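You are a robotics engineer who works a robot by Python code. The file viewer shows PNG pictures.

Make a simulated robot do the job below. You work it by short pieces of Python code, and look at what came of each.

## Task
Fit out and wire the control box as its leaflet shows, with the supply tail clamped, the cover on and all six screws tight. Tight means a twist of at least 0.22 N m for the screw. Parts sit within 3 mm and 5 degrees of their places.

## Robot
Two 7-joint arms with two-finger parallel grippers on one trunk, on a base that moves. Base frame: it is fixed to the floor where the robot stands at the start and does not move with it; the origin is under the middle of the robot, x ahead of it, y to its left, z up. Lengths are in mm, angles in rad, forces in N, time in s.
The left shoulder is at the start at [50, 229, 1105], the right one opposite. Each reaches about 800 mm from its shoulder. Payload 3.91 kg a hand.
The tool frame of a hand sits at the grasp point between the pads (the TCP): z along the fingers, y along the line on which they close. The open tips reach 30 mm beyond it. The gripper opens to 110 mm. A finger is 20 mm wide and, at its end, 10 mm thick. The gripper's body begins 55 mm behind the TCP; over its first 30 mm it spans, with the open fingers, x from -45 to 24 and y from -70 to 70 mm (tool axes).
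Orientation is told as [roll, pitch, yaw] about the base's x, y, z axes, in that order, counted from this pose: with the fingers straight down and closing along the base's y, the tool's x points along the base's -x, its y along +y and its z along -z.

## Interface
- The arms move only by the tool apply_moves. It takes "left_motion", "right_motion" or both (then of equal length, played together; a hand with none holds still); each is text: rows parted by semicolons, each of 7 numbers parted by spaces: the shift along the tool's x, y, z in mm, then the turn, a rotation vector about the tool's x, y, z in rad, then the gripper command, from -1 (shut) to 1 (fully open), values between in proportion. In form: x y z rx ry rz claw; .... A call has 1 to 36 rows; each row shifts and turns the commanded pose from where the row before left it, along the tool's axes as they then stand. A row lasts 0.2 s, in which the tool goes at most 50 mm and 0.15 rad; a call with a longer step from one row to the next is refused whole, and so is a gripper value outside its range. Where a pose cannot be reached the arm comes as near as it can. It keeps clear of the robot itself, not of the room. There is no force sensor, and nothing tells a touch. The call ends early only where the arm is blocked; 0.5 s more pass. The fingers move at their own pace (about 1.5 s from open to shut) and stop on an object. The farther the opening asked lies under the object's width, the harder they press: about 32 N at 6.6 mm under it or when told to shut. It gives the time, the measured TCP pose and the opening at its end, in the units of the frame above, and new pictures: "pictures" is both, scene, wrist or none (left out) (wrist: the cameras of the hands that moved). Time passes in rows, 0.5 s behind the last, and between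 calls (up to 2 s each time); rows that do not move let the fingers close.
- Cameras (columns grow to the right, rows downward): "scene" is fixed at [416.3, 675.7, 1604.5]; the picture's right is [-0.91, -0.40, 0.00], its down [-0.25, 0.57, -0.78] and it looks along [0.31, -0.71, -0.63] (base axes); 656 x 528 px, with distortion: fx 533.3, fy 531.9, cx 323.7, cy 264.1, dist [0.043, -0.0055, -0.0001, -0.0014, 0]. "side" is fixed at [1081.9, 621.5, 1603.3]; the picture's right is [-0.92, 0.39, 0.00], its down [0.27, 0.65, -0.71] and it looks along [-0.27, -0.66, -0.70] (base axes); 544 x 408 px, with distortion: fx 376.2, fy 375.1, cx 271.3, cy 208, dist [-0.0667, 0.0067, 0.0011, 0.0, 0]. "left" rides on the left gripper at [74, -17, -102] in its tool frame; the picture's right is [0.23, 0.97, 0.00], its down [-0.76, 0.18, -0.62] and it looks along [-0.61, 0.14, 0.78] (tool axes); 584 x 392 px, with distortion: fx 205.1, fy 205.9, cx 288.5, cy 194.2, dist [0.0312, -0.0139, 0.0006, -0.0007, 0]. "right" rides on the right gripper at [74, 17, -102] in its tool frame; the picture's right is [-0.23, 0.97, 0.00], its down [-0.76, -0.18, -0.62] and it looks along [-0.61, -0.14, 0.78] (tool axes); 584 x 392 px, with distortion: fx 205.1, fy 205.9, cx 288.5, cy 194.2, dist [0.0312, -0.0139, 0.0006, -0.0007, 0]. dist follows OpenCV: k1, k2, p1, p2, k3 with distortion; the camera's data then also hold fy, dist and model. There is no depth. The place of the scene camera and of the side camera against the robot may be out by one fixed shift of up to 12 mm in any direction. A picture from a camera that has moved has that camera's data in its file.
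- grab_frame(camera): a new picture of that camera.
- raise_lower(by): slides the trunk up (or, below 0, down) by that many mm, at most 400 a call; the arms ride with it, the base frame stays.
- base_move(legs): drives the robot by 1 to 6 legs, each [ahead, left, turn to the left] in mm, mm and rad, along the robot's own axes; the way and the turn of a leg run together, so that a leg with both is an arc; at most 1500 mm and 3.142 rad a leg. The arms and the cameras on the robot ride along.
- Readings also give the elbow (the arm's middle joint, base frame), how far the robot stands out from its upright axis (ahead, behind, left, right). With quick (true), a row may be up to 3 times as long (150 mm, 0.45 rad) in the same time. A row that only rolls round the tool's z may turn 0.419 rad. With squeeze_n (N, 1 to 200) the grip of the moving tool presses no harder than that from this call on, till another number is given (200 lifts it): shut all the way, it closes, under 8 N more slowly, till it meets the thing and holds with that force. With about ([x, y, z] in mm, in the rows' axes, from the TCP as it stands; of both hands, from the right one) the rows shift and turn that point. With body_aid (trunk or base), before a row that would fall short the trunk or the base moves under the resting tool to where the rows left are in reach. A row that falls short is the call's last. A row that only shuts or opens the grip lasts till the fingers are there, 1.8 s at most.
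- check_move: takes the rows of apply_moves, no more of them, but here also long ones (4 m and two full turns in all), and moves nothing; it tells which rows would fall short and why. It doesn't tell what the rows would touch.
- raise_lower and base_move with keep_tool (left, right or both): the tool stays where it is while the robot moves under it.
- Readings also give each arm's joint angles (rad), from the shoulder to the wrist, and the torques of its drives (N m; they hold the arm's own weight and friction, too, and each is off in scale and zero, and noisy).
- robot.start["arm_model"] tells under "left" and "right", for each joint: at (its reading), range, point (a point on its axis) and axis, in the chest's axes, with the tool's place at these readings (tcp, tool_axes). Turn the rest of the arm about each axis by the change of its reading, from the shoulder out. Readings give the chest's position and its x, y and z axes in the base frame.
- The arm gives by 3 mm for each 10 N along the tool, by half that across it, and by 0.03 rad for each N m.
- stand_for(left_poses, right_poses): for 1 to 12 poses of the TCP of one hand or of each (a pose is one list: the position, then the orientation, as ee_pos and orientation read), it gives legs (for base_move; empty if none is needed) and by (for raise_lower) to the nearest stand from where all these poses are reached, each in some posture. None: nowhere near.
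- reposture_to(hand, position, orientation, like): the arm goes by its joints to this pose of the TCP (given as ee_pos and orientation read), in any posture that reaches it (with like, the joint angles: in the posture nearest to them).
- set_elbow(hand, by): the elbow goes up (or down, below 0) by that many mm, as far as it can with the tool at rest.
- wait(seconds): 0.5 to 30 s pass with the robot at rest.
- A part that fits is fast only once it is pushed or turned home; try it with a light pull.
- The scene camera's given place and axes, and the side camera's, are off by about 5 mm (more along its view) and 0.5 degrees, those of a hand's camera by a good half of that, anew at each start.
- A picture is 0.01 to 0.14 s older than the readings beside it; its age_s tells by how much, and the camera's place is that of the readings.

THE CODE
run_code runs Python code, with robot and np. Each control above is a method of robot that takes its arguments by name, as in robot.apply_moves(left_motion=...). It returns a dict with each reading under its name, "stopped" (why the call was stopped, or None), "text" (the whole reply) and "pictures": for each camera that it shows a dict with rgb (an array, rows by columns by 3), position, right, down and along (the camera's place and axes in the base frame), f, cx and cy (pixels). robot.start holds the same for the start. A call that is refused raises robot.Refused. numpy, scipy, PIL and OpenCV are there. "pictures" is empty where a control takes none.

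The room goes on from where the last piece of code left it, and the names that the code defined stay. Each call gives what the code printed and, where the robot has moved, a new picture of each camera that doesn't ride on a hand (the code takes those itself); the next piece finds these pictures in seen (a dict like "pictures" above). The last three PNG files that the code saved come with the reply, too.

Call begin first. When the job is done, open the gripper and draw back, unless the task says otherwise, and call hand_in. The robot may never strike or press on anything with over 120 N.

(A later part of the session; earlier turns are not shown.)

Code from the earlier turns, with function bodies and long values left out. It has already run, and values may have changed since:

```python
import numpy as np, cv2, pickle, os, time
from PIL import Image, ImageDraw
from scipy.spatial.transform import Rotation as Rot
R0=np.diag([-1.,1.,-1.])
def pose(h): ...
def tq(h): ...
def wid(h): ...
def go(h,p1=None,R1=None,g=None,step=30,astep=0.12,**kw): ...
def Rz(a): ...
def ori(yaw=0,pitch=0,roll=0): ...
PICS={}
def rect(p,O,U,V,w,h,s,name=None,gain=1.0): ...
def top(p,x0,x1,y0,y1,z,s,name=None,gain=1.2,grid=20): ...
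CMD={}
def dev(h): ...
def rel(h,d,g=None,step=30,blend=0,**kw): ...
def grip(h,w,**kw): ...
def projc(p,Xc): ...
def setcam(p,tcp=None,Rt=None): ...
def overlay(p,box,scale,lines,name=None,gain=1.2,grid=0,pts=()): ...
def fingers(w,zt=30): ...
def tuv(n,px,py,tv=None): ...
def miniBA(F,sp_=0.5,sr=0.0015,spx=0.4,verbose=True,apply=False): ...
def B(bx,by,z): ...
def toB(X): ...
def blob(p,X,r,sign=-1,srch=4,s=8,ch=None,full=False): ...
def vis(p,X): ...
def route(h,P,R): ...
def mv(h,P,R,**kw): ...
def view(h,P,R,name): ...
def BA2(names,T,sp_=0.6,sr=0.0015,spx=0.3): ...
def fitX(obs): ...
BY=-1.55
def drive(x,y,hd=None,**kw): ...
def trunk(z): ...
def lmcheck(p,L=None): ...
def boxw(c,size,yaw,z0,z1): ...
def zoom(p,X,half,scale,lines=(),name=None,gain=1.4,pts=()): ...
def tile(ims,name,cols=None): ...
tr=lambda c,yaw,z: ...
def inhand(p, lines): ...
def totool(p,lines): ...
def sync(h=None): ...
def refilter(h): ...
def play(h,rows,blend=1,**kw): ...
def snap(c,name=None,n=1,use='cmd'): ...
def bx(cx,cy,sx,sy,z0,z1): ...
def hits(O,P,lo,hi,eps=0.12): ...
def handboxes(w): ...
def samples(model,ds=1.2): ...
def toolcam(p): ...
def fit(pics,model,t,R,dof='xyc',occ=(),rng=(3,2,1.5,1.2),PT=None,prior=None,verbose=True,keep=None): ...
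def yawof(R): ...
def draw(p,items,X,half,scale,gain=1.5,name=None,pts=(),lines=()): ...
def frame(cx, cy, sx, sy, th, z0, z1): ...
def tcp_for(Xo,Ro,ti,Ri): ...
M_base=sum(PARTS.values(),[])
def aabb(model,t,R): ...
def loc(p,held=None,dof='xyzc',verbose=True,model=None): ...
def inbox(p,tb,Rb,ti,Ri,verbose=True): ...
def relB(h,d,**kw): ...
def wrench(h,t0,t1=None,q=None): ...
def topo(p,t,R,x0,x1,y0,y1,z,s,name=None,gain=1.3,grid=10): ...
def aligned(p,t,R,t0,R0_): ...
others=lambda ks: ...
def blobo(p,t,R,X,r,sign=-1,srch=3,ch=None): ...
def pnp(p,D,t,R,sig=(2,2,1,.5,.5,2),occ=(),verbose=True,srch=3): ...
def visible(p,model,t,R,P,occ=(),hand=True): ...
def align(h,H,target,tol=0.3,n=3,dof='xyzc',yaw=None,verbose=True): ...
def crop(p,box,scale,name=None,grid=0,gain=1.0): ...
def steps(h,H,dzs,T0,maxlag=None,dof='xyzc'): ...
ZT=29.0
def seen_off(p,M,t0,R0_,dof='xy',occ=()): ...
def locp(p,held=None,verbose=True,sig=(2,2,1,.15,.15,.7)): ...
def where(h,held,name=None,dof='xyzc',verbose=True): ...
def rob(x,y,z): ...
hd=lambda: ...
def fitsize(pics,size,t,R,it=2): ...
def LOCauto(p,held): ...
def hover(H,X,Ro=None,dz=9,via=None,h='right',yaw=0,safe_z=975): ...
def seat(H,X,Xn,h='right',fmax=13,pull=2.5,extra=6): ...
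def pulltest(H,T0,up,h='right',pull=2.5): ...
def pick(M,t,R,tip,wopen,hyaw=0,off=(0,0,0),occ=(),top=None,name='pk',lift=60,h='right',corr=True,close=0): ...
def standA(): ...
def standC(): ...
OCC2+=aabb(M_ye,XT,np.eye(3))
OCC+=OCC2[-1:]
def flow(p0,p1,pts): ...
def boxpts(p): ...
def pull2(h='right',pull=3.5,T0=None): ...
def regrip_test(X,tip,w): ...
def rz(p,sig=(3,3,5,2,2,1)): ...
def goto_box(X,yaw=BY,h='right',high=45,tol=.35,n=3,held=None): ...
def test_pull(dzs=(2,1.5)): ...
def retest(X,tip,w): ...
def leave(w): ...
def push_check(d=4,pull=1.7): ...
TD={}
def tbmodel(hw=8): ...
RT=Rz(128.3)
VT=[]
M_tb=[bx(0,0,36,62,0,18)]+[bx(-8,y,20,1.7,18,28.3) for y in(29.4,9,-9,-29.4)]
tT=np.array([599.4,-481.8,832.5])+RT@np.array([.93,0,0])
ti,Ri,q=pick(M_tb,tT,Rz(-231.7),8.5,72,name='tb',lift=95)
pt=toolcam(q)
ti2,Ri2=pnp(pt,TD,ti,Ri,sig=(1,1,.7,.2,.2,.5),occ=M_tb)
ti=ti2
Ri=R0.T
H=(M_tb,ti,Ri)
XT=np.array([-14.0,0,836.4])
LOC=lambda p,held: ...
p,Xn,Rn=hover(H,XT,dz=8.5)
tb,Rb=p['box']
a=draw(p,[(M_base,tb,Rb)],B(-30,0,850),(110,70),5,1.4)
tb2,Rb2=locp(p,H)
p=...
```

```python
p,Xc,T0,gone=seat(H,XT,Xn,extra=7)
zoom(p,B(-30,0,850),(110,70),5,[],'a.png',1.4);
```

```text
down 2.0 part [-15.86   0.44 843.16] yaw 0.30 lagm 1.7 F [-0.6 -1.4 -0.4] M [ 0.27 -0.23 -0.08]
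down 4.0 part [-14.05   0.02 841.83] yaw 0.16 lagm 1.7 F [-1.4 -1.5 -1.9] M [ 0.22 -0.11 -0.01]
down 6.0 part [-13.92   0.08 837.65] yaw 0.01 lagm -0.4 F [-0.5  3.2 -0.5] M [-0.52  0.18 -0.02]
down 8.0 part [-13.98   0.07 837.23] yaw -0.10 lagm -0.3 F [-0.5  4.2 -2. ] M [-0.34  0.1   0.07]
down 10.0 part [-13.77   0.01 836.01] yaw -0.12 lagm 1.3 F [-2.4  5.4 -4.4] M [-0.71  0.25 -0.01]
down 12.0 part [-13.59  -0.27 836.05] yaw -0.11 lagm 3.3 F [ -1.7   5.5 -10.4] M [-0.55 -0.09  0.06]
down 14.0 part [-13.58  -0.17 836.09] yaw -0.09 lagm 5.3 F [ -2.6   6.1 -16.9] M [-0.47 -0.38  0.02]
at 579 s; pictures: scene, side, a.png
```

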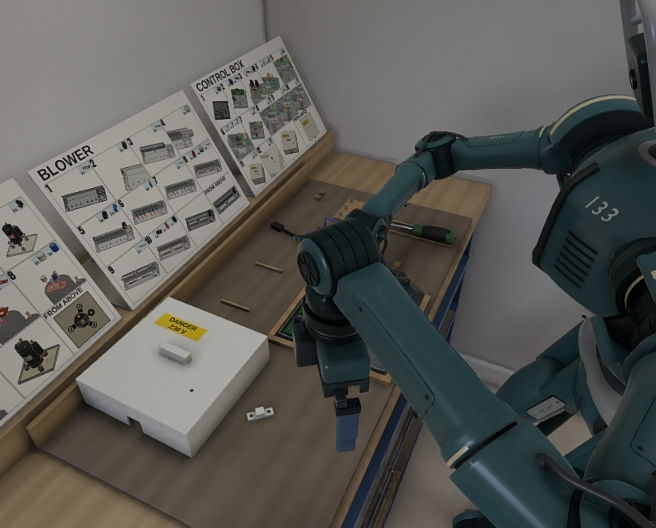

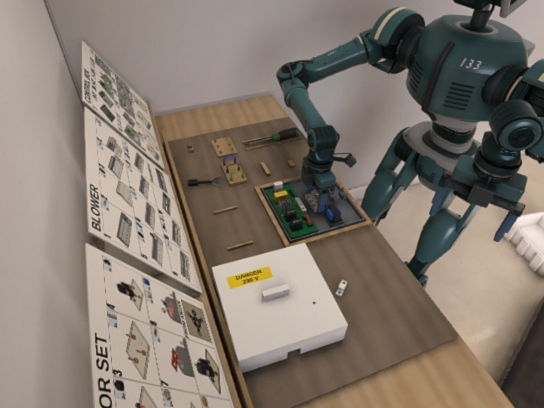

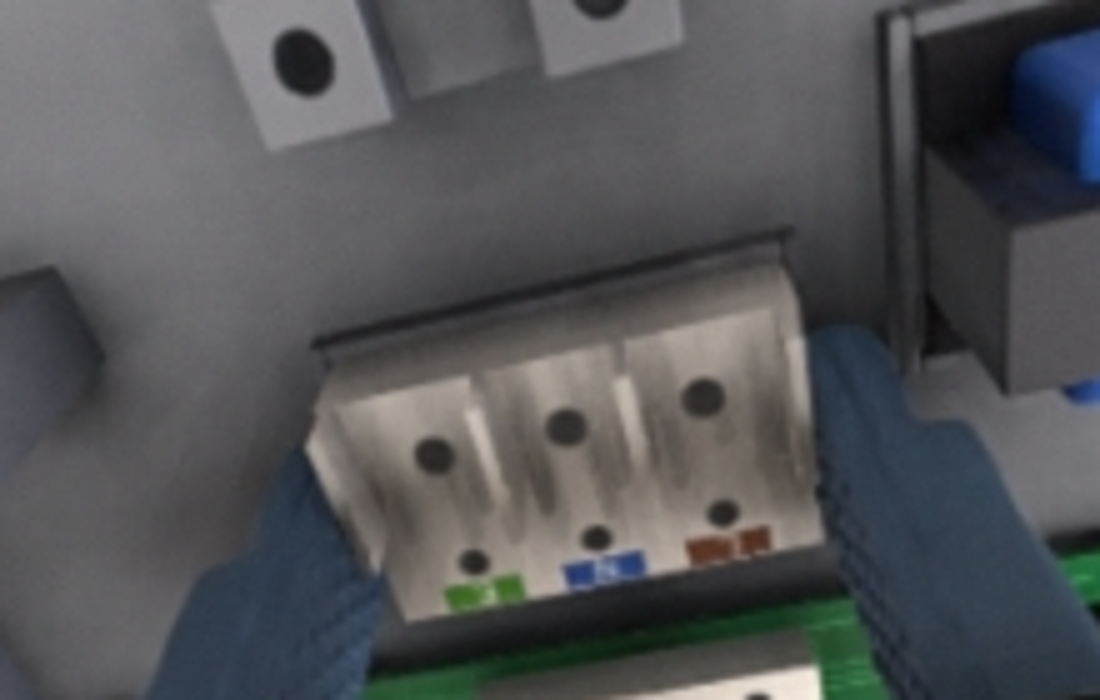

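```python
def lightpull(up,pull=2.0,T0=None):
    rel('right',[0,0,up],step=3); p0=snap('right'); F0=wrench('right',T0)[0]
    rel('right',[0,0,pull],step=2); p1=snap('right'); pts=boxpts(p0); f=flow(p0,p1,pts)
    print('neutral Fz %.1f; pull Fz %.1f; picture moved %.2f px (n=%d)'%(F0[2],wrench('right',T0)[0][2],np.median(np.linalg.norm(f,axis=1)),len(f)))
    rel('right',[0,0,-pull-3.5],step=2); rel('right',[0,0,3],step=3)
lightpull(5.0,2.0,T0)
grip('right',67); rel('right',[0,0,30],step=8); rel('right',[0,0,60],blend=1)
XTB=np.array([-13.8,-0.1,836.2]); OCC2+=aabb(M_tb,XTB,np.eye(3)); OCC+=OCC2[-5:]
grip('right',100)
view('right',B(20,0,940),ori(BY),'v1'); view('right',B(-40,0,940),ori(BY-180),'v2')
mv('right',[760,-200,985],ori(-90))
view('right',[838,-240,935],ori(-91.5),'k1'); view('right',[838,-250,925],ori(-91.5,35),'k2'); view('right',[850,-275,935],ori(-1.5),'k3')
tile([zoom(PICS[n],[838,-275,860],(90,50),7,gain=1.5) for n in['k1','k2','k3']],'a.png',1)
```

```text
neutral Fz -2.3; pull Fz 2.5; picture moved 0.05 px (n=7)
right [701.5, -53.2, 938.8] [0.001, 0.0, -0.029] w 99.7 q [1.29, 0.49, -1.38, 1.66, -1.81, 1.64, -1.74] elb [623.9, -343.5, 1113.5]
right [641.5, -52.5, 940.2] [0.001, 0.004, 3.114] w 99.7 q [1.18, 0.5, -1.29, 1.88, -1.88, 1.75, 1.57] elb [613.8, -346.2, 1084.0]
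right [838.4, -240.5, 934.3] [-0.001, 0.001, -1.597] w 99.7 q [1.3, 0.76, -1.3, 1.26, -1.78, 1.59, -0.83] elb [600.3, -422.7, 1123.0]
right [837.0, -250.7, 925.4] [-0.001, -0.609, -1.6] w 99.7 q [1.38, 0.51, -1.58, 1.09, -2.07, 1.87, -0.74] elb [626.5, -348.1, 1131.4]
right [849.0, -273.7, 936.3] [-0.003, -0.001, -0.023] w 99.7 q [1.38, 0.81, -1.44, 1.21, -1.7, 1.52, -2.49] elb [597.1, -432.8, 1140.5]
at 601 s; pictures: scene, side
```

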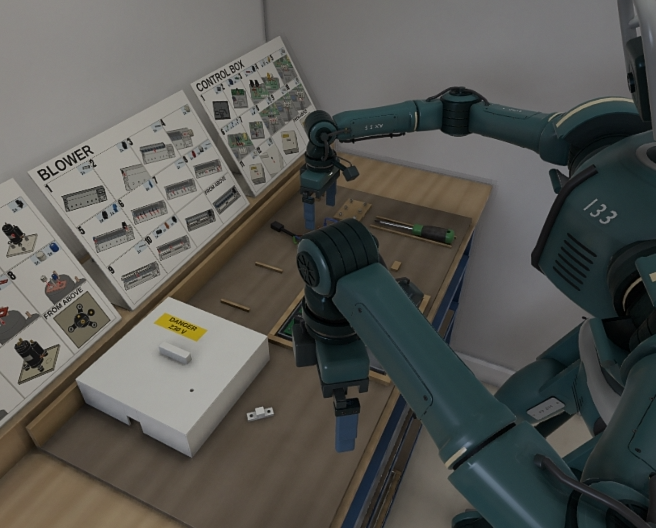

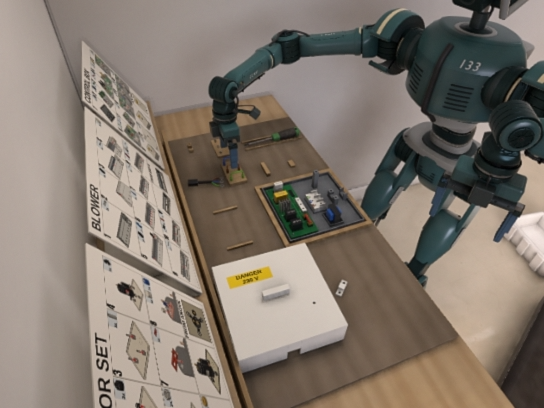

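View /workdir/runs/start0/a.png

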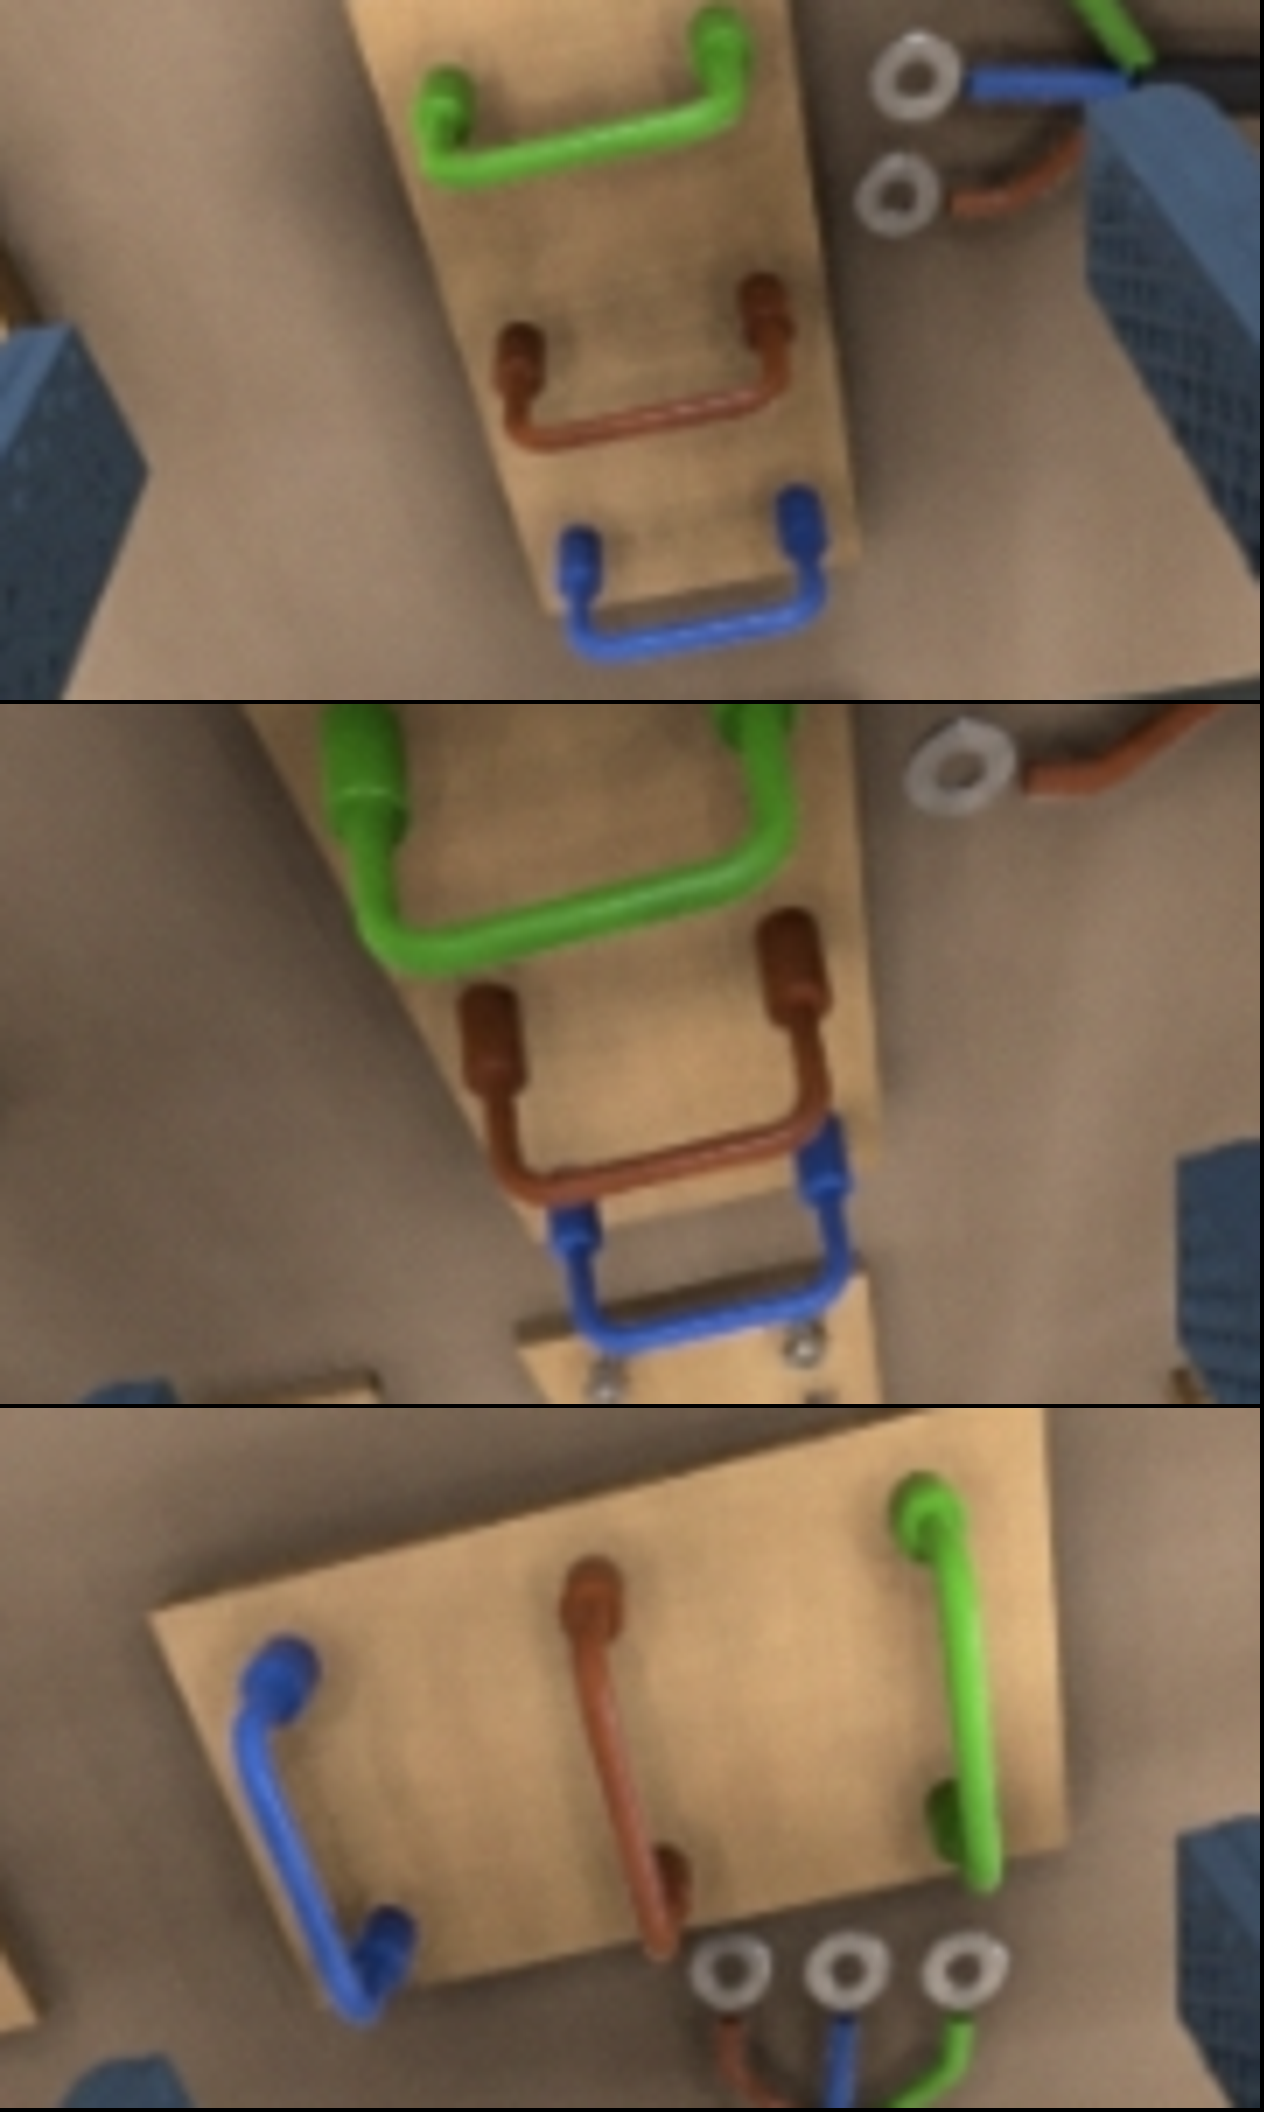

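```python
def sideview(p,O,yaw,u0,u1,z0,z1,s,gain=1.5,grid=5):
    """rectify onto the upright plane through O along direction yaw"""
    U=Rz(yaw)[:,0]; im=Image.fromarray(rect(p,np.array([O[0],O[1],z1])+U*u0,U,[0,0,-1],u1-u0,z1-z0,s,None,gain)); d=ImageDraw.Draw(im)
    for u in range(int(np.ceil(u0/grid))*grid,int(u1)+1,grid): d.line([(u-u0)*s,0,(u-u0)*s,10],fill=(255,255,0)); d.text(((u-u0)*s-6,12),str(u),fill=(255,255,0))
    for z in range(int(np.ceil(z0/grid))*grid,int(z1)+1,grid): d.line([0,(z1-z)*s,10,(z1-z)*s],fill=(255,255,0)); d.text((12,(z1-z)*s-5),str(z),fill=(255,255,0))
    return im
tile([sideview(PICS[n],[839.5,-237.5],BY,-30,30,830,885,12) for n in['k1','k2']],'b.png')
tile([top(PICS[n],805,875,-335,-220,z,7,None,1.5,10) for n,z in[('k3',844),('k3',872),('k1',844),('k1',872)]],'c.png',2)
for n in['v1','v2']:
    p=PICS[n]; tb,Rb=locp(p); tb2,Rb2=loc(p); t,R=pnp(p,TD,B(*XTB),Rz(BY),sig=(2,2,1,.1,.1,1),occ=M_tb); print('TB vs board marks',(Rb.T@(t-tb)).round(2),round(yawof(Rb.T@R),2),'vs base edges',(Rb2.T@(t-tb2)).round(2))
```

```text
pnp 10 marks, shift [-1.3  -1.2   1.   -0.03  0.02 -0.13] max res 0.27 []
box seen off by [-1.53 -0.72  1.42] turn [0.   0.   0.02]
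pnp 6 marks, shift [-1.53 -0.76  0.84 -0.   -0.    0.14] max res 0.23 []
TB vs board marks [-14.01   0.17 836.  ] 0.27 vs base edges [-13.82  -0.1  835.62]
pnp 6 marks, shift [-1.79 -1.42  0.22  0.02 -0.    0.12] max res 0.21 []
box seen off by [-0.75 -0.13  2.2 ] turn [0.   0.   0.33]
pnp 6 marks, shift [-1.95 -1.06  0.4   0.   -0.    0.01] max res 0.26 []
TB vs board marks [-13.97   0.41 836.38] -0.11 vs base edges [-15.01  -0.92 834.4 ]
at 601 s; pictures: b.png, c.png
```

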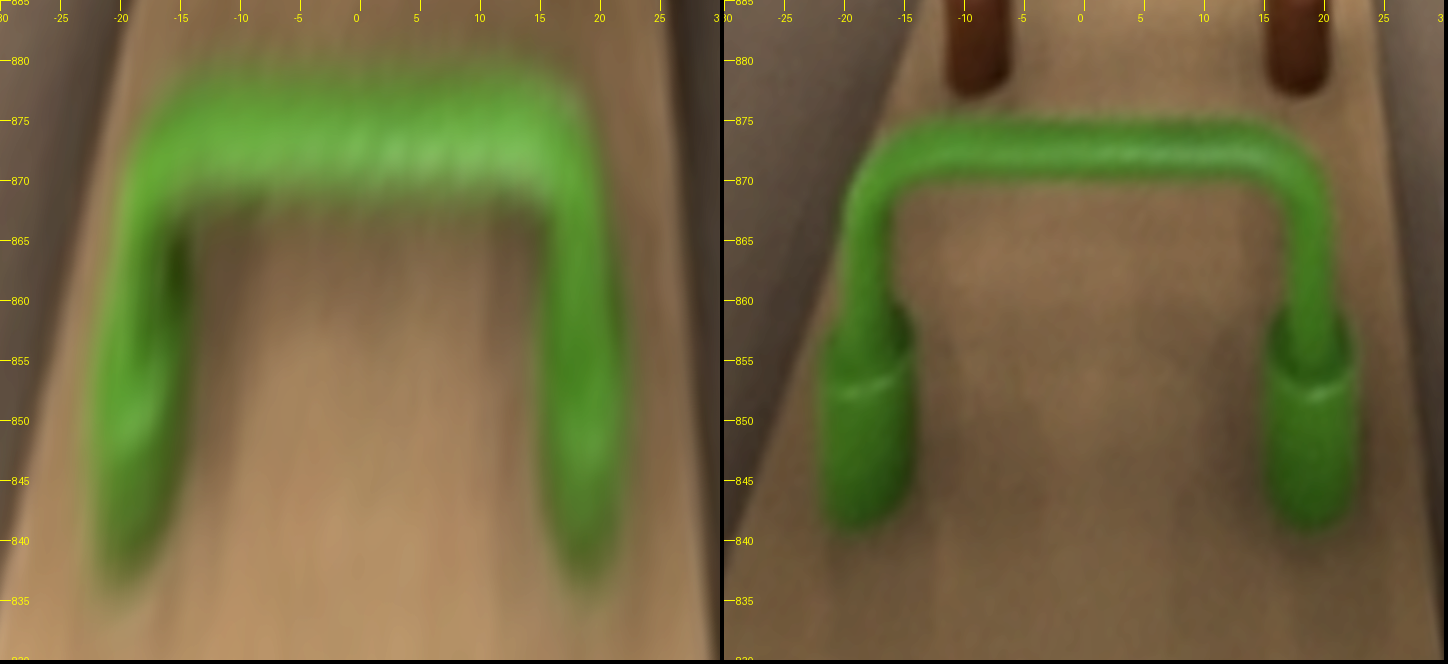

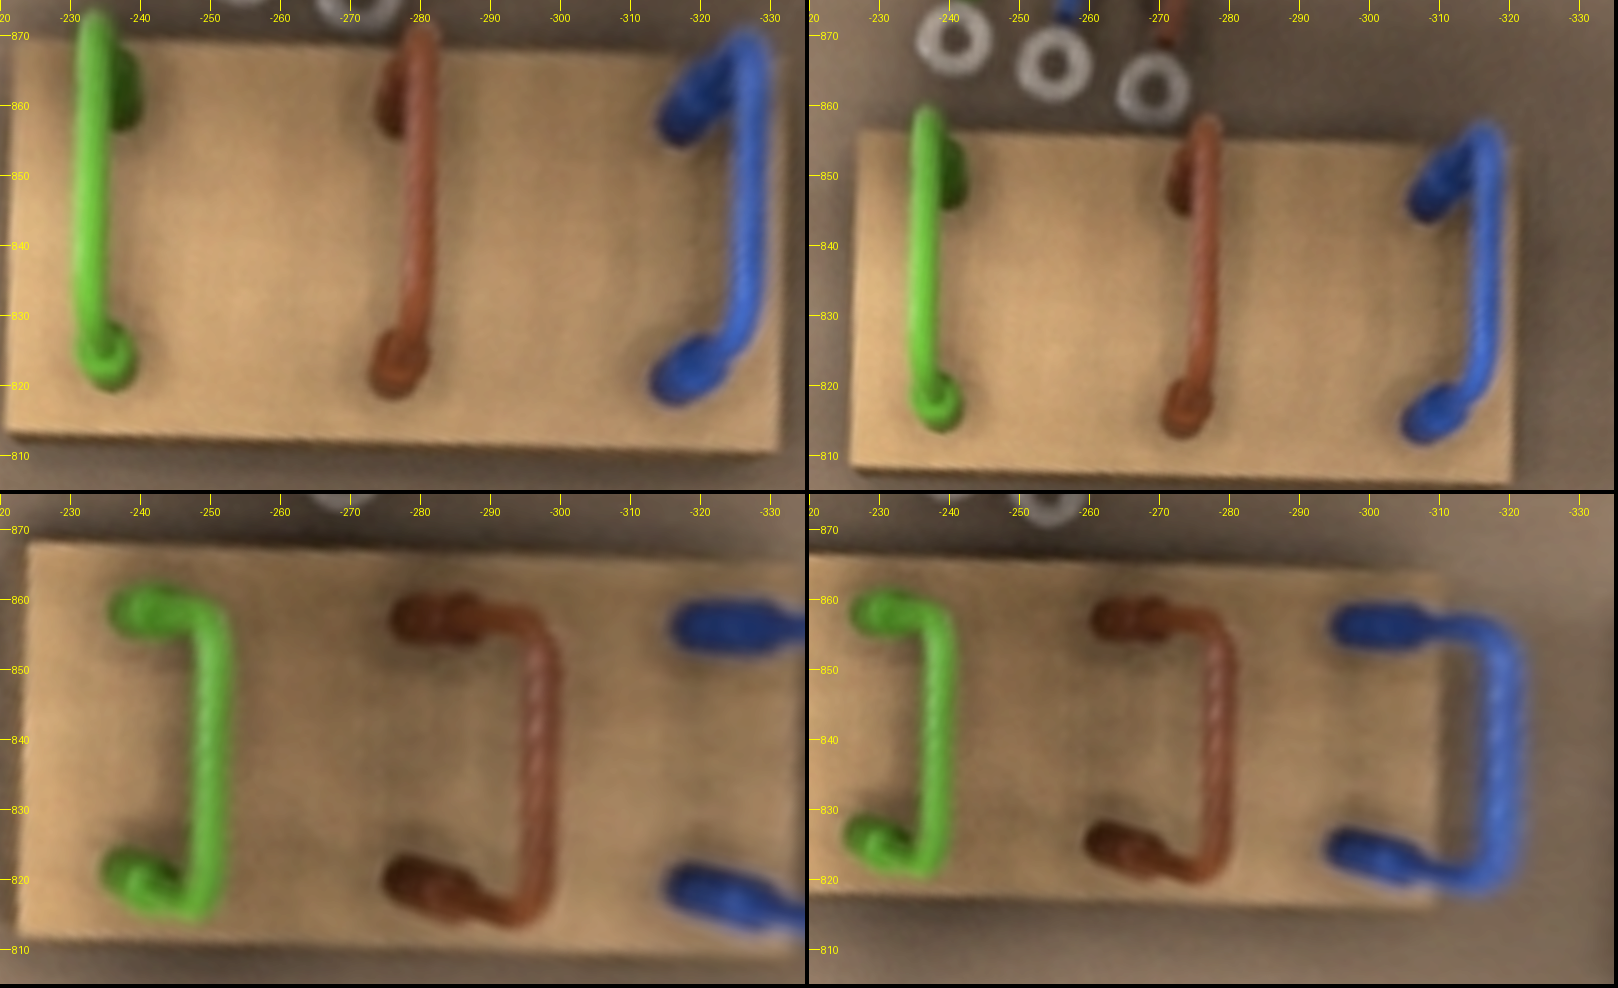

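```python
XTB=np.array([-14.0,0.25,836.2])
def tube(segs,cam,ds=0.8):
    P=[];T=[]
    for a,b,r in segs:
        a=np.array(a,float);b=np.array(b,float); L=np.linalg.norm(b-a); u=(b-a)/L; n=max(1,int(L/ds))
        for s in (np.arange(n)+.5)/n:
            X=a+s*(b-a); w=np.cross(u,X-cam); w/=np.linalg.norm(w); P+=[X+r*w,X-r*w]; T+=[u,u]
    return np.array(P),np.array(T)
def linksegs(pin=0):
    S=[((-13,0,28),(13,0,28),1.9)]
    for s in(1,-1):
        S+=[((s*18.5,0,1),(s*18.5,0,10.5),3.6),((s*18.5,0,13),(s*18.5,0,23),1.9),((s*18.2,0,24.3),(s*14.8,0,27.7),1.9)]
        if pin: S+=[((s*18.5,0,-pin+1),(s*18.5,0,-1),1.8)]
    return S
O_lk=[bx(s*18.5,0,5.5,5.5,0,11) for s in(1,-1)]+[bx(0,0,32,2.6,26.7,29.3)]
M_lk=[bx(s*18.5,0,7.2,7.2,-8,30) for s in(1,-1)]+[bx(0,0,37,4,25,30)]
def fitlink(pics,t,R,dof='xyc',pin=0,verbose=True):
    if isinstance(pics,dict): pics=[pics]
    p=pics[0]; PT=tube(linksegs(pin),R.T@(p['position']-t)); t,R=fit(p,O_lk,t,R,dof,PT=PT,verbose=verbose); return t,R,PT
LK={'green':[839.8,-237.3,844.5],'brown':[838.7,-277.3,844.5],'blue':[837.6,-317.3,844.5]}
for k in LK:
    for n in['k1','k2','k3']:
        t,R,PT=fitlink(PICS[n],np.array(LK[k]),Rz(BY),verbose=False); print(k,n,t.round(2),round(yawof(R),2))
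grip('right',14); t0=np.array(LK['green'])
mv('right',t0+[0,0,22+ZT+40],ori(BY)); go('right',t0+[0,0,22+ZT+14],step=8)
p=snap('right','g0'); t,R,PT=fitlink(p,t0,Rz(BY)); print(yawof(R))
draw(p,[(O_lk,t,R,PT)],t+[0,0,18],(40,45),10,1.5,'a.png');
```

```text
green k1 [ 839.77 -238.27  844.5 ] -1.74
green k2 [ 840.02 -237.49  844.5 ] -1.24
green k3 [ 841.12 -236.69  844.5 ] -0.28
brown k1 [ 838.5  -278.22  844.5 ] -1.51
brown k2 [ 838.86 -277.46  844.5 ] -1.47
brown k3 [ 839.64 -276.62  844.5 ] -1.31
blue k1 [ 837.42 -318.75  844.5 ] -1.08
blue k2 [ 837.75 -317.2   844.5 ] -1.91
blue k3 [ 838.84 -316.51  844.5 ] -1.45
fit t [ 839.32 -236.26  844.5 ] n 86 / 124 res 0.22
-0.6462034152315864
at 604 s; pictures: scene, side, a.png
```

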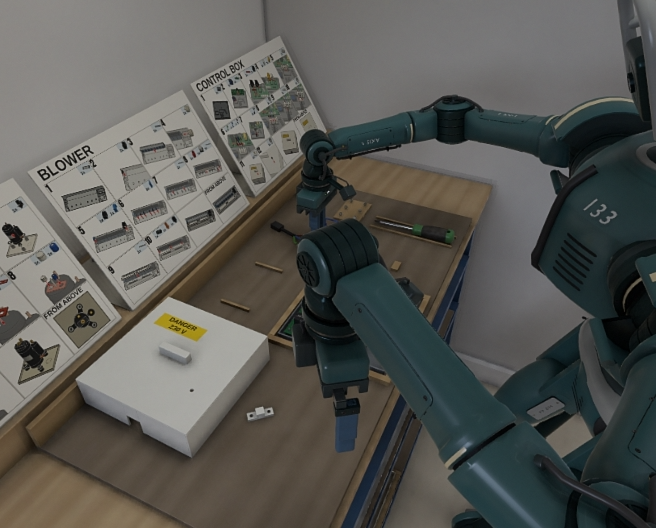

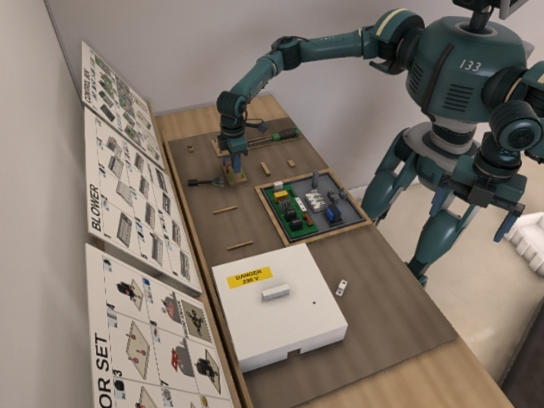

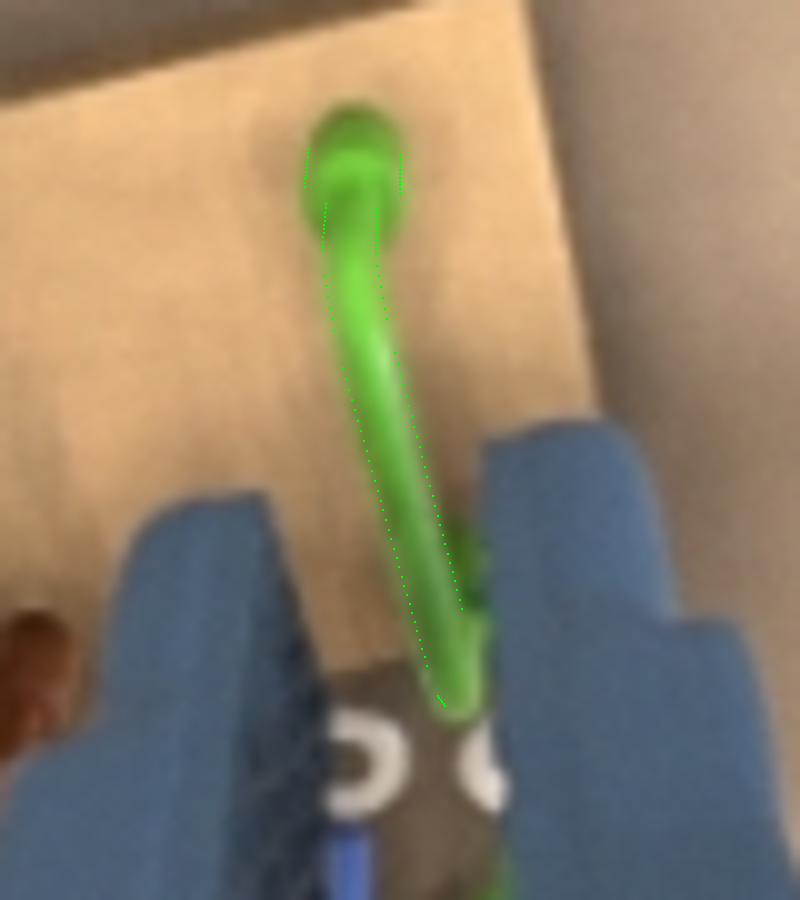

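```python
import inspect
names=['ori','mv','go','gos','rel','relB','grip','spin','play','sync','dev','pose','wrench','leave','goto_box','lightpull','push_check','snap','view','toolcam','proj','ray','onz','tri','top','topo','sideview','zoom','draw','tile','fit','pnp','loc','locp','inbox','where','align','tcp_for','hover','seat','steps','pick','fitlink','tube','linksegs','B','toB','drive','trunk','standA','standC','blob','blobo','fingers','bx','aabb','chk','safe','best','ik','fk']
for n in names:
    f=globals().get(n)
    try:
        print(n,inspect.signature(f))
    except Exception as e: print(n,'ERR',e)
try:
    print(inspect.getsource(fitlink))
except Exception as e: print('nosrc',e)
print(pose('right'),wid('right'))
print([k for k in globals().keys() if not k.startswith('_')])
```

```text
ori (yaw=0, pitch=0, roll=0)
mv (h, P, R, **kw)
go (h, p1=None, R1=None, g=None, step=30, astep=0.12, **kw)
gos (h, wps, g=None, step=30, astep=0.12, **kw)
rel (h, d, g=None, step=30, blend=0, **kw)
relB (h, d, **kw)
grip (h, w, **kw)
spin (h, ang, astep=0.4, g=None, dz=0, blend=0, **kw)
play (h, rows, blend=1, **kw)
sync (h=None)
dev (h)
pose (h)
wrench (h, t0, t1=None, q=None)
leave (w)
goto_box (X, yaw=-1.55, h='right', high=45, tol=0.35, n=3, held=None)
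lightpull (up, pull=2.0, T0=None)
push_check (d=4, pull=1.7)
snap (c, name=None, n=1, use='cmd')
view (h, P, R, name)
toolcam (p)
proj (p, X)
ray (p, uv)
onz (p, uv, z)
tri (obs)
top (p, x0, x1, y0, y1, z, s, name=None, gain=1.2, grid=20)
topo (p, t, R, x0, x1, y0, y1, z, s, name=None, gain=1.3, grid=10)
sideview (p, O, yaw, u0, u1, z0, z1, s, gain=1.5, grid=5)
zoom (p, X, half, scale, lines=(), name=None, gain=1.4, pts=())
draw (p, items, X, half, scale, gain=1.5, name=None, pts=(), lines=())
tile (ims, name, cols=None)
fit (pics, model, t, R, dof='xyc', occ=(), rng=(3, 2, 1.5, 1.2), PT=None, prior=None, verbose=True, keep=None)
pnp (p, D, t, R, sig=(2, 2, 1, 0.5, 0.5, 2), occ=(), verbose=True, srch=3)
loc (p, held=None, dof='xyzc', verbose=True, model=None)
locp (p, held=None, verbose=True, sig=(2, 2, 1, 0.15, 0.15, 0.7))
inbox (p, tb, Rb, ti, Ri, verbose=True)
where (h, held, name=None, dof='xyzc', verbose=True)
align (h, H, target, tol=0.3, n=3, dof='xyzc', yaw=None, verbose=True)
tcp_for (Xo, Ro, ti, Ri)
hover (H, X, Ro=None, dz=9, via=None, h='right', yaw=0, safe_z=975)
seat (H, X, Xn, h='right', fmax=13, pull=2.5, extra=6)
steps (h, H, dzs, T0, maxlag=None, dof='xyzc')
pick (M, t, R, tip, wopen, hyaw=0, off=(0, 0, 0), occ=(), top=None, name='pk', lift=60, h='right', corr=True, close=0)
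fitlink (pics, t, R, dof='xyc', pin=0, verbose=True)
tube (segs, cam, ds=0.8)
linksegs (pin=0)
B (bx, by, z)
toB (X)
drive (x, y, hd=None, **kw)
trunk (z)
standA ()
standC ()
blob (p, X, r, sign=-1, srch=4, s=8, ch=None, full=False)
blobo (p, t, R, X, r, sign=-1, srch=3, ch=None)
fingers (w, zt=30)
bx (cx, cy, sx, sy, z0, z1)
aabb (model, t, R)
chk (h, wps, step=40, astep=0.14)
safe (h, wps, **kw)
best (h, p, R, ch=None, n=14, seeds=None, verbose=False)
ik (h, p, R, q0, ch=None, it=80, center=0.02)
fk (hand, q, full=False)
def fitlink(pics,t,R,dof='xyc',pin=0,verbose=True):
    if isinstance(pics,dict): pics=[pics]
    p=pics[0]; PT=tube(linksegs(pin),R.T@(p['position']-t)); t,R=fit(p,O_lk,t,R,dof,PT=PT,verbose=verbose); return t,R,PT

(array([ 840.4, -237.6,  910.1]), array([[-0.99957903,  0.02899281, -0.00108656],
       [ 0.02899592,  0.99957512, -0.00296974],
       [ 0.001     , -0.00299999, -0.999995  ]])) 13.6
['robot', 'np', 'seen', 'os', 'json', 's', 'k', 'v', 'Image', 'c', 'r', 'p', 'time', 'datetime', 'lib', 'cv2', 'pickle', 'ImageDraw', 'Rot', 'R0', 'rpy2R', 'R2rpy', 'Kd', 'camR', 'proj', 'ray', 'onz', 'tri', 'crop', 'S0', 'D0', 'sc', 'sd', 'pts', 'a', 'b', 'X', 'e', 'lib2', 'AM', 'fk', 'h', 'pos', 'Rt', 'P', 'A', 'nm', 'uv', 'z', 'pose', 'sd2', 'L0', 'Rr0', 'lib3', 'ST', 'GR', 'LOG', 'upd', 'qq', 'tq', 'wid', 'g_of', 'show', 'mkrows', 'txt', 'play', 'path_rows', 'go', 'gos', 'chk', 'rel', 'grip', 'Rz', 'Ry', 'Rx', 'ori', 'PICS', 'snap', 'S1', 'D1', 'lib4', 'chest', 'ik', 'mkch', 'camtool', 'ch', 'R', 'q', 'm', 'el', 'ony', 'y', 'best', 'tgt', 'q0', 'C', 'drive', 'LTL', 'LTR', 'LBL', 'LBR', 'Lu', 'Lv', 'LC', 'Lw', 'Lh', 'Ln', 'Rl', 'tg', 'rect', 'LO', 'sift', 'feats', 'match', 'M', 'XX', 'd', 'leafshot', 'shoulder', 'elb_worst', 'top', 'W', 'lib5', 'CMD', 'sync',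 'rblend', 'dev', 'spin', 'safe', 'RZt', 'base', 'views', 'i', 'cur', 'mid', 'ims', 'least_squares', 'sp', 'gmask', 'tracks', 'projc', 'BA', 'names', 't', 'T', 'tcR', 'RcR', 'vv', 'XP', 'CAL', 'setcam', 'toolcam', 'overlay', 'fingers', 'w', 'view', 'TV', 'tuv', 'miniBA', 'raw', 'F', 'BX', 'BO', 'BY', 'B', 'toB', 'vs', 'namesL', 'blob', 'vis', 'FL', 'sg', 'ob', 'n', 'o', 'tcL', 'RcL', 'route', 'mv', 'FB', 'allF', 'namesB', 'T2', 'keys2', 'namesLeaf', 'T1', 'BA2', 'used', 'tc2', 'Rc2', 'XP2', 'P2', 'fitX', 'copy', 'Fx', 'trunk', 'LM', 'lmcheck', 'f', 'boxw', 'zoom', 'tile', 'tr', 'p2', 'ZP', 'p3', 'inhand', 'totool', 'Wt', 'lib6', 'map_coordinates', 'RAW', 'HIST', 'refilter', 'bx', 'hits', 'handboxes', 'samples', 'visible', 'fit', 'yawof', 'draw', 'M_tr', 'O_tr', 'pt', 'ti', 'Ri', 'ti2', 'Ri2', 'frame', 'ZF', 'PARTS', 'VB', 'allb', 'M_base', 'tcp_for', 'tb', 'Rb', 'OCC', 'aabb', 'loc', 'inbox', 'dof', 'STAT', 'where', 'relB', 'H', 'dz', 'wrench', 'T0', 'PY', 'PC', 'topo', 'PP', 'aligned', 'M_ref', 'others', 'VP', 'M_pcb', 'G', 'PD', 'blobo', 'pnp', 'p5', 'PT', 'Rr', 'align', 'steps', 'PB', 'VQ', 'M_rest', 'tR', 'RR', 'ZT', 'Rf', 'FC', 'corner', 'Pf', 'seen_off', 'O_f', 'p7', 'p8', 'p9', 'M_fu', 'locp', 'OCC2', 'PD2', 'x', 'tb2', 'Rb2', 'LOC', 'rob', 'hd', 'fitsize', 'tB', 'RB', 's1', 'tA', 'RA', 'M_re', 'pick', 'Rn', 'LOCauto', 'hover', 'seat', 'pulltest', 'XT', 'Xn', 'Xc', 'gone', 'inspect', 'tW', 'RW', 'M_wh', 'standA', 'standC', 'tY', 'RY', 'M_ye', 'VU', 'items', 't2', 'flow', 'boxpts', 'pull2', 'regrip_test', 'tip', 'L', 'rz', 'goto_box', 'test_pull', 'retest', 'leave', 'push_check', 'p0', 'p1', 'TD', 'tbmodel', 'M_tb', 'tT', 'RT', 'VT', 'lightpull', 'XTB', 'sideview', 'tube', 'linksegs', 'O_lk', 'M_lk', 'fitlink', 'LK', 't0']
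at 604 s; pictures: none, as the robot has not moved
```

```python
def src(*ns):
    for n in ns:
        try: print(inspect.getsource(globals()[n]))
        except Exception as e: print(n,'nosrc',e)
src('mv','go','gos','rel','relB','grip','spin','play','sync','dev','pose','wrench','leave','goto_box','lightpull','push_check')
```

```text
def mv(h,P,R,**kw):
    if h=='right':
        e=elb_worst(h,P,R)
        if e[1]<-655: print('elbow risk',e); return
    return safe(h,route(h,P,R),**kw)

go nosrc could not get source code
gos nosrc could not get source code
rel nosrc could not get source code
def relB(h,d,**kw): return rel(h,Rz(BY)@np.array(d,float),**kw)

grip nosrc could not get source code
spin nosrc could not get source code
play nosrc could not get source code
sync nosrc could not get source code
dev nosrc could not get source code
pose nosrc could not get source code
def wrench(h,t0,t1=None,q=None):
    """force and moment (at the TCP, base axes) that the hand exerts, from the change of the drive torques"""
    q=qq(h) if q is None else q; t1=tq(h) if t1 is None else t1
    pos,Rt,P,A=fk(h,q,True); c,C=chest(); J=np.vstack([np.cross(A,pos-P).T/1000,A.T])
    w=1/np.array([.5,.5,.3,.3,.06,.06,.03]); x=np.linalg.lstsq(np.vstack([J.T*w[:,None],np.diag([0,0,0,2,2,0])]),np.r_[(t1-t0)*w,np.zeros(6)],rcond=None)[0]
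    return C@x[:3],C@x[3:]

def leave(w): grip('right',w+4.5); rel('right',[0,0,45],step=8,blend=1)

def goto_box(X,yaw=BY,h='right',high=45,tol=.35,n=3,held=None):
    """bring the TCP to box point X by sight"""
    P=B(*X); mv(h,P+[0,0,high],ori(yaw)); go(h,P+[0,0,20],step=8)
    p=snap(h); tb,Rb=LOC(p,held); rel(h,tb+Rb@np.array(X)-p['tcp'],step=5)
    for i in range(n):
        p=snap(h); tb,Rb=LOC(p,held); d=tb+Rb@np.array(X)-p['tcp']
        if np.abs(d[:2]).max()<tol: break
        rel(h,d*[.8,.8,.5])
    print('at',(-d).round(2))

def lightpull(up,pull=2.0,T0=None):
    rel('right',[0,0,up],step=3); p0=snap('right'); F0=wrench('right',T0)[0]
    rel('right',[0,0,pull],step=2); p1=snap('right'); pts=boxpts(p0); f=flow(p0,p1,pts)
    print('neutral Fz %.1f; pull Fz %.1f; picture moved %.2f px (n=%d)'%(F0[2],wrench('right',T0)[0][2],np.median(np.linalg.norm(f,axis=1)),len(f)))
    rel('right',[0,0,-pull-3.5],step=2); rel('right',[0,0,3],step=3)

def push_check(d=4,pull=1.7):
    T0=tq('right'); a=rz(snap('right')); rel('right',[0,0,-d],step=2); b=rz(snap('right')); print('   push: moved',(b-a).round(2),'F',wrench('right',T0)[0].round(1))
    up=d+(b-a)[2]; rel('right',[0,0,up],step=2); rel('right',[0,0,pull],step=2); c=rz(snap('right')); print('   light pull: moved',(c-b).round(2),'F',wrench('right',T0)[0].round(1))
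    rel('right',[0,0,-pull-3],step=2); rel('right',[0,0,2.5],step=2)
at 604 s; pictures: none, as the robot has not moved
```

```python
print(CMD['right'][0], dev('right'))
tL=np.array([839.32,-236.26,844.5]); RL=Rz(-1.55)
P=tL+[0,0,22+ZT]
p=snap('right'); print(p['tcp'])
rel('right',P-p['tcp'],step=5)
p=snap('right','g1'); t1,R1,PT=fitlink(p,tL,RL,'xy'); print(t1,p['tcp'],t1+[0,0,22+ZT]-p['tcp'])
draw(p,[(O_lk,t1,R1,PT)],t1+[0,0,15],(70,50),6,name='a.png')
```

```text
[ 839.82639099 -237.32651544  909.53681559] (array([ 0.57360901, -0.27348456,  0.56318441]), array([-0.15914082,  0.05442091, -0.10242313]))
[ 839.94111279 -237.38121235  909.64945247]
fit t [ 838.75 -237.77  844.5 ] n 86 / 145 res 0.29
[ 838.74622169 -237.76890923  844.5       ] [ 839.32422905 -236.2042539   895.28988931] [-0.57800736 -1.56465533  0.21011069]
at 605 s; pictures: scene, side, a.png
```

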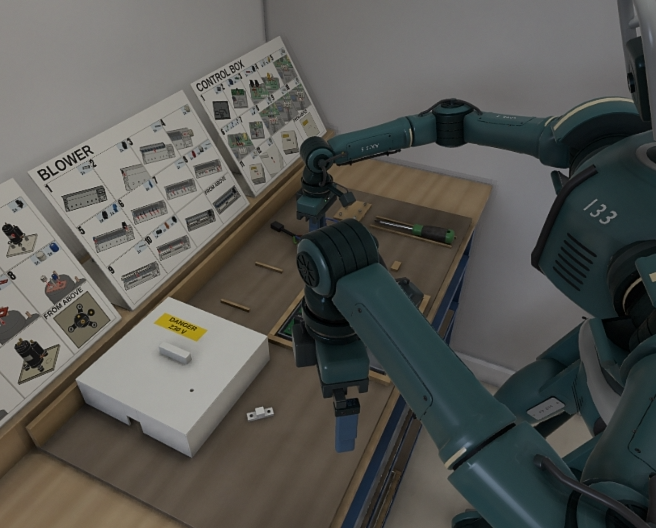

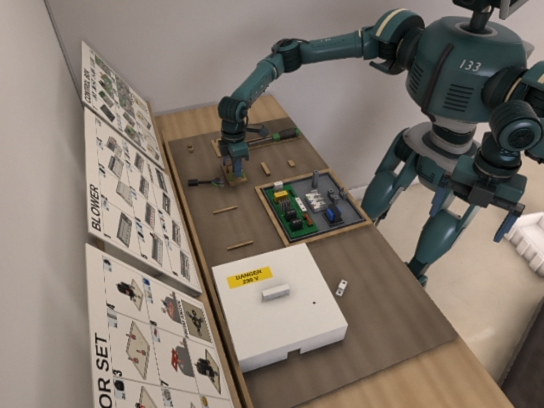

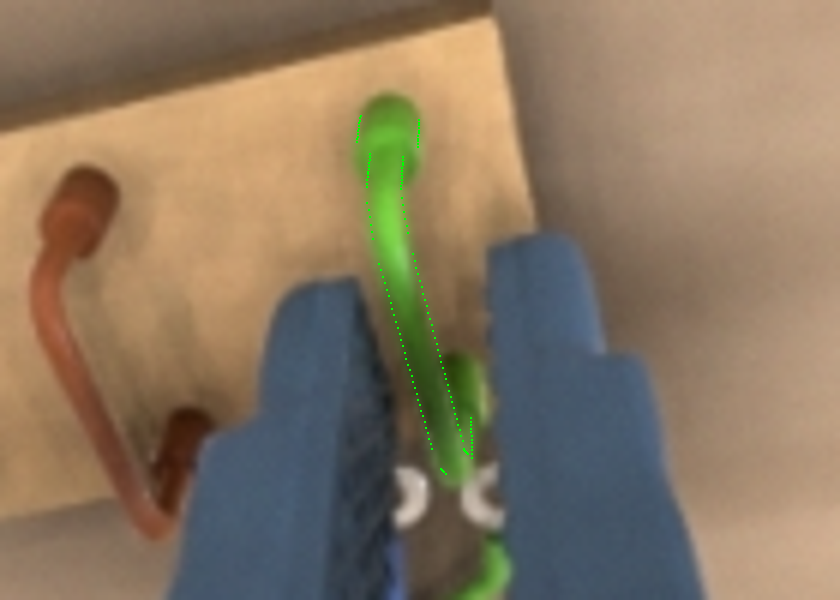

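```python
print(dev('right'))
rel('right',[-0.5,-1.3,0],step=2)
p=snap('right','g1'); t1,R1,PT=fitlink(p,t1,RL,'xy'); print(t1,p['tcp'],t1+[0,0,22+ZT]-p['tcp'])
t2,R2,PT=fitlink(p,t1,RL,'xyc'); print(t2,yawof(R2))
draw(p,[(O_lk,t1,R1,PT)],t1+[0,0,15],(70,50),6,name='a.png',lines=[(p['tcp']+p['Rt']@np.array([-20,.25,23]),p['tcp']+p['Rt']@np.array([20,.25,23]))])
```

```text
(array([ 0.59471369,  0.00531737, -0.48736164]), array([-0.15914082,  0.05442091, -0.10242313]))
fit t [ 838.59 -237.64  844.5 ] n 65 / 132 res 0.34
[ 838.59346919 -237.64471193  844.5       ] [ 838.72422528 -237.48425185  895.56988791] [-0.1307561  -0.16046008 -0.06988791]
fit t [ 839.83 -237.54  844.5 ] n 78 / 125 res 0.27
[ 839.82691201 -237.53725244  844.5       ] 0.30495872529088486
Traceback (most recent call last):
  File "code96", line 5, in <module>
    draw(p,[(O_lk,t1,R1,PT)],t1+[0,0,15],(70,50),6,name='a.png',lines=[(p['tcp']+p['Rt']@np.array([-20,.25,23]),p['tcp']+p['Rt']@np.array([20,.25,23]))])
    ~~~~^^^^^^^^^^^^^^^^^^^^^^^^^^^^^^^^^^^^^^^^^^^^^^^^^^^^^^^^^^^^^^^^^^^^^^^^^^^^^^^^^^^^^^^^^^^^^^^^^^^^^^^^^^^^^^^^^^^^^^^^^^^^^^^^^^^^^^^^^^^^^^^^^
  File "code23", line 29, in overlay
    uv=(proj(p,L)-box[:2]+.5)*scale; d.line([tuple(a) for a in uv],fill=col,width=1)
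                                     ~~~~~~^^^^^^^^^^^^^^^^^^^^^^^^^^^^^^^^^^^^^^^^^
TypeError: color must be int or tuple
at 605 s; pictures: scene, side
```

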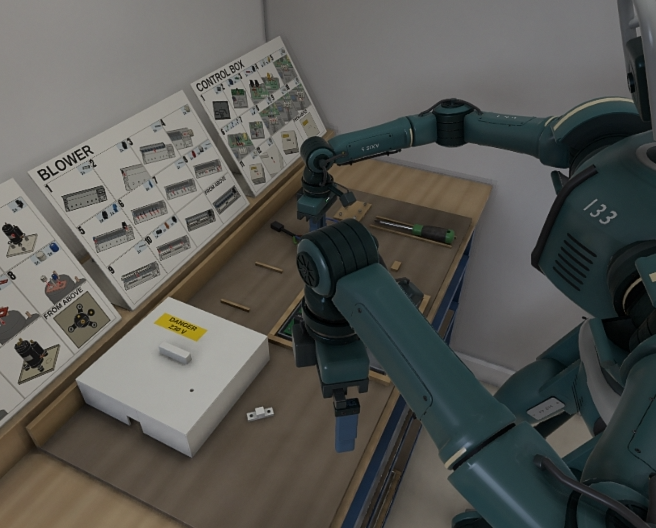

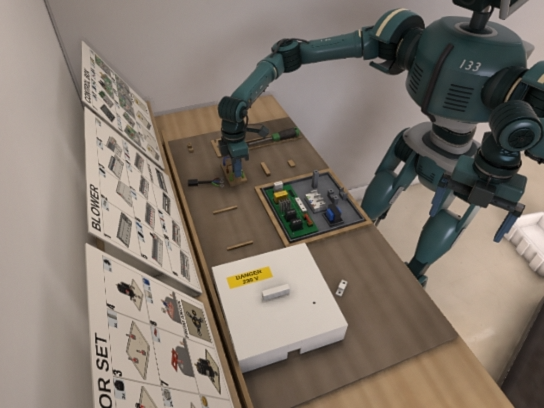

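```python
grip('right',0); print(wid('right'))
T0=tq('right')
p=snap('right','g2')
rel('right',[0,0,4],step=2); print(wrench('right',T0)[0],dev('right'))
rel('right',[0,0,10],step=3); print(wrench('right',T0)[0],dev('right'))
rel('right',[0,0,36],step=10,blend=1); print(wid('right'))
q=snap('right','g3')
ti=np.array([0,.25,22+ZT]); Ri=R0.T
ti1,Ri1,PT=fitlink(toolcam(q),ti,Ri,'xy',pin=8); print(ti1)
tile([draw(toolcam(q),[(O_lk,ti1,Ri1,PT)],ti1+[0,0,-15],(60,50),6),zoom(q,q['tcp']+q['Rt']@(ti1+[0,0,-15]),(60,50),6)],'a.png')
```

```text
2.5
[0.0755519  0.06939945 0.95769154] (array([-0.40527623, -0.39469284, -0.98736   ]), array([-0.15914082,  0.05442091, -0.10242313]))
[0.82224826 0.42028057 0.82576855] (array([-0.6052825 ,  0.50529859,  0.41263973]), array([-0.15914082,  0.05442091, -0.10242313]))
2.6
fit t [ 0.76  0.47 51.  ] n 31 / 67 res 0.35
[ 0.76487764  0.47195761 51.        ]
at 609 s; pictures: scene, side, a.png
```

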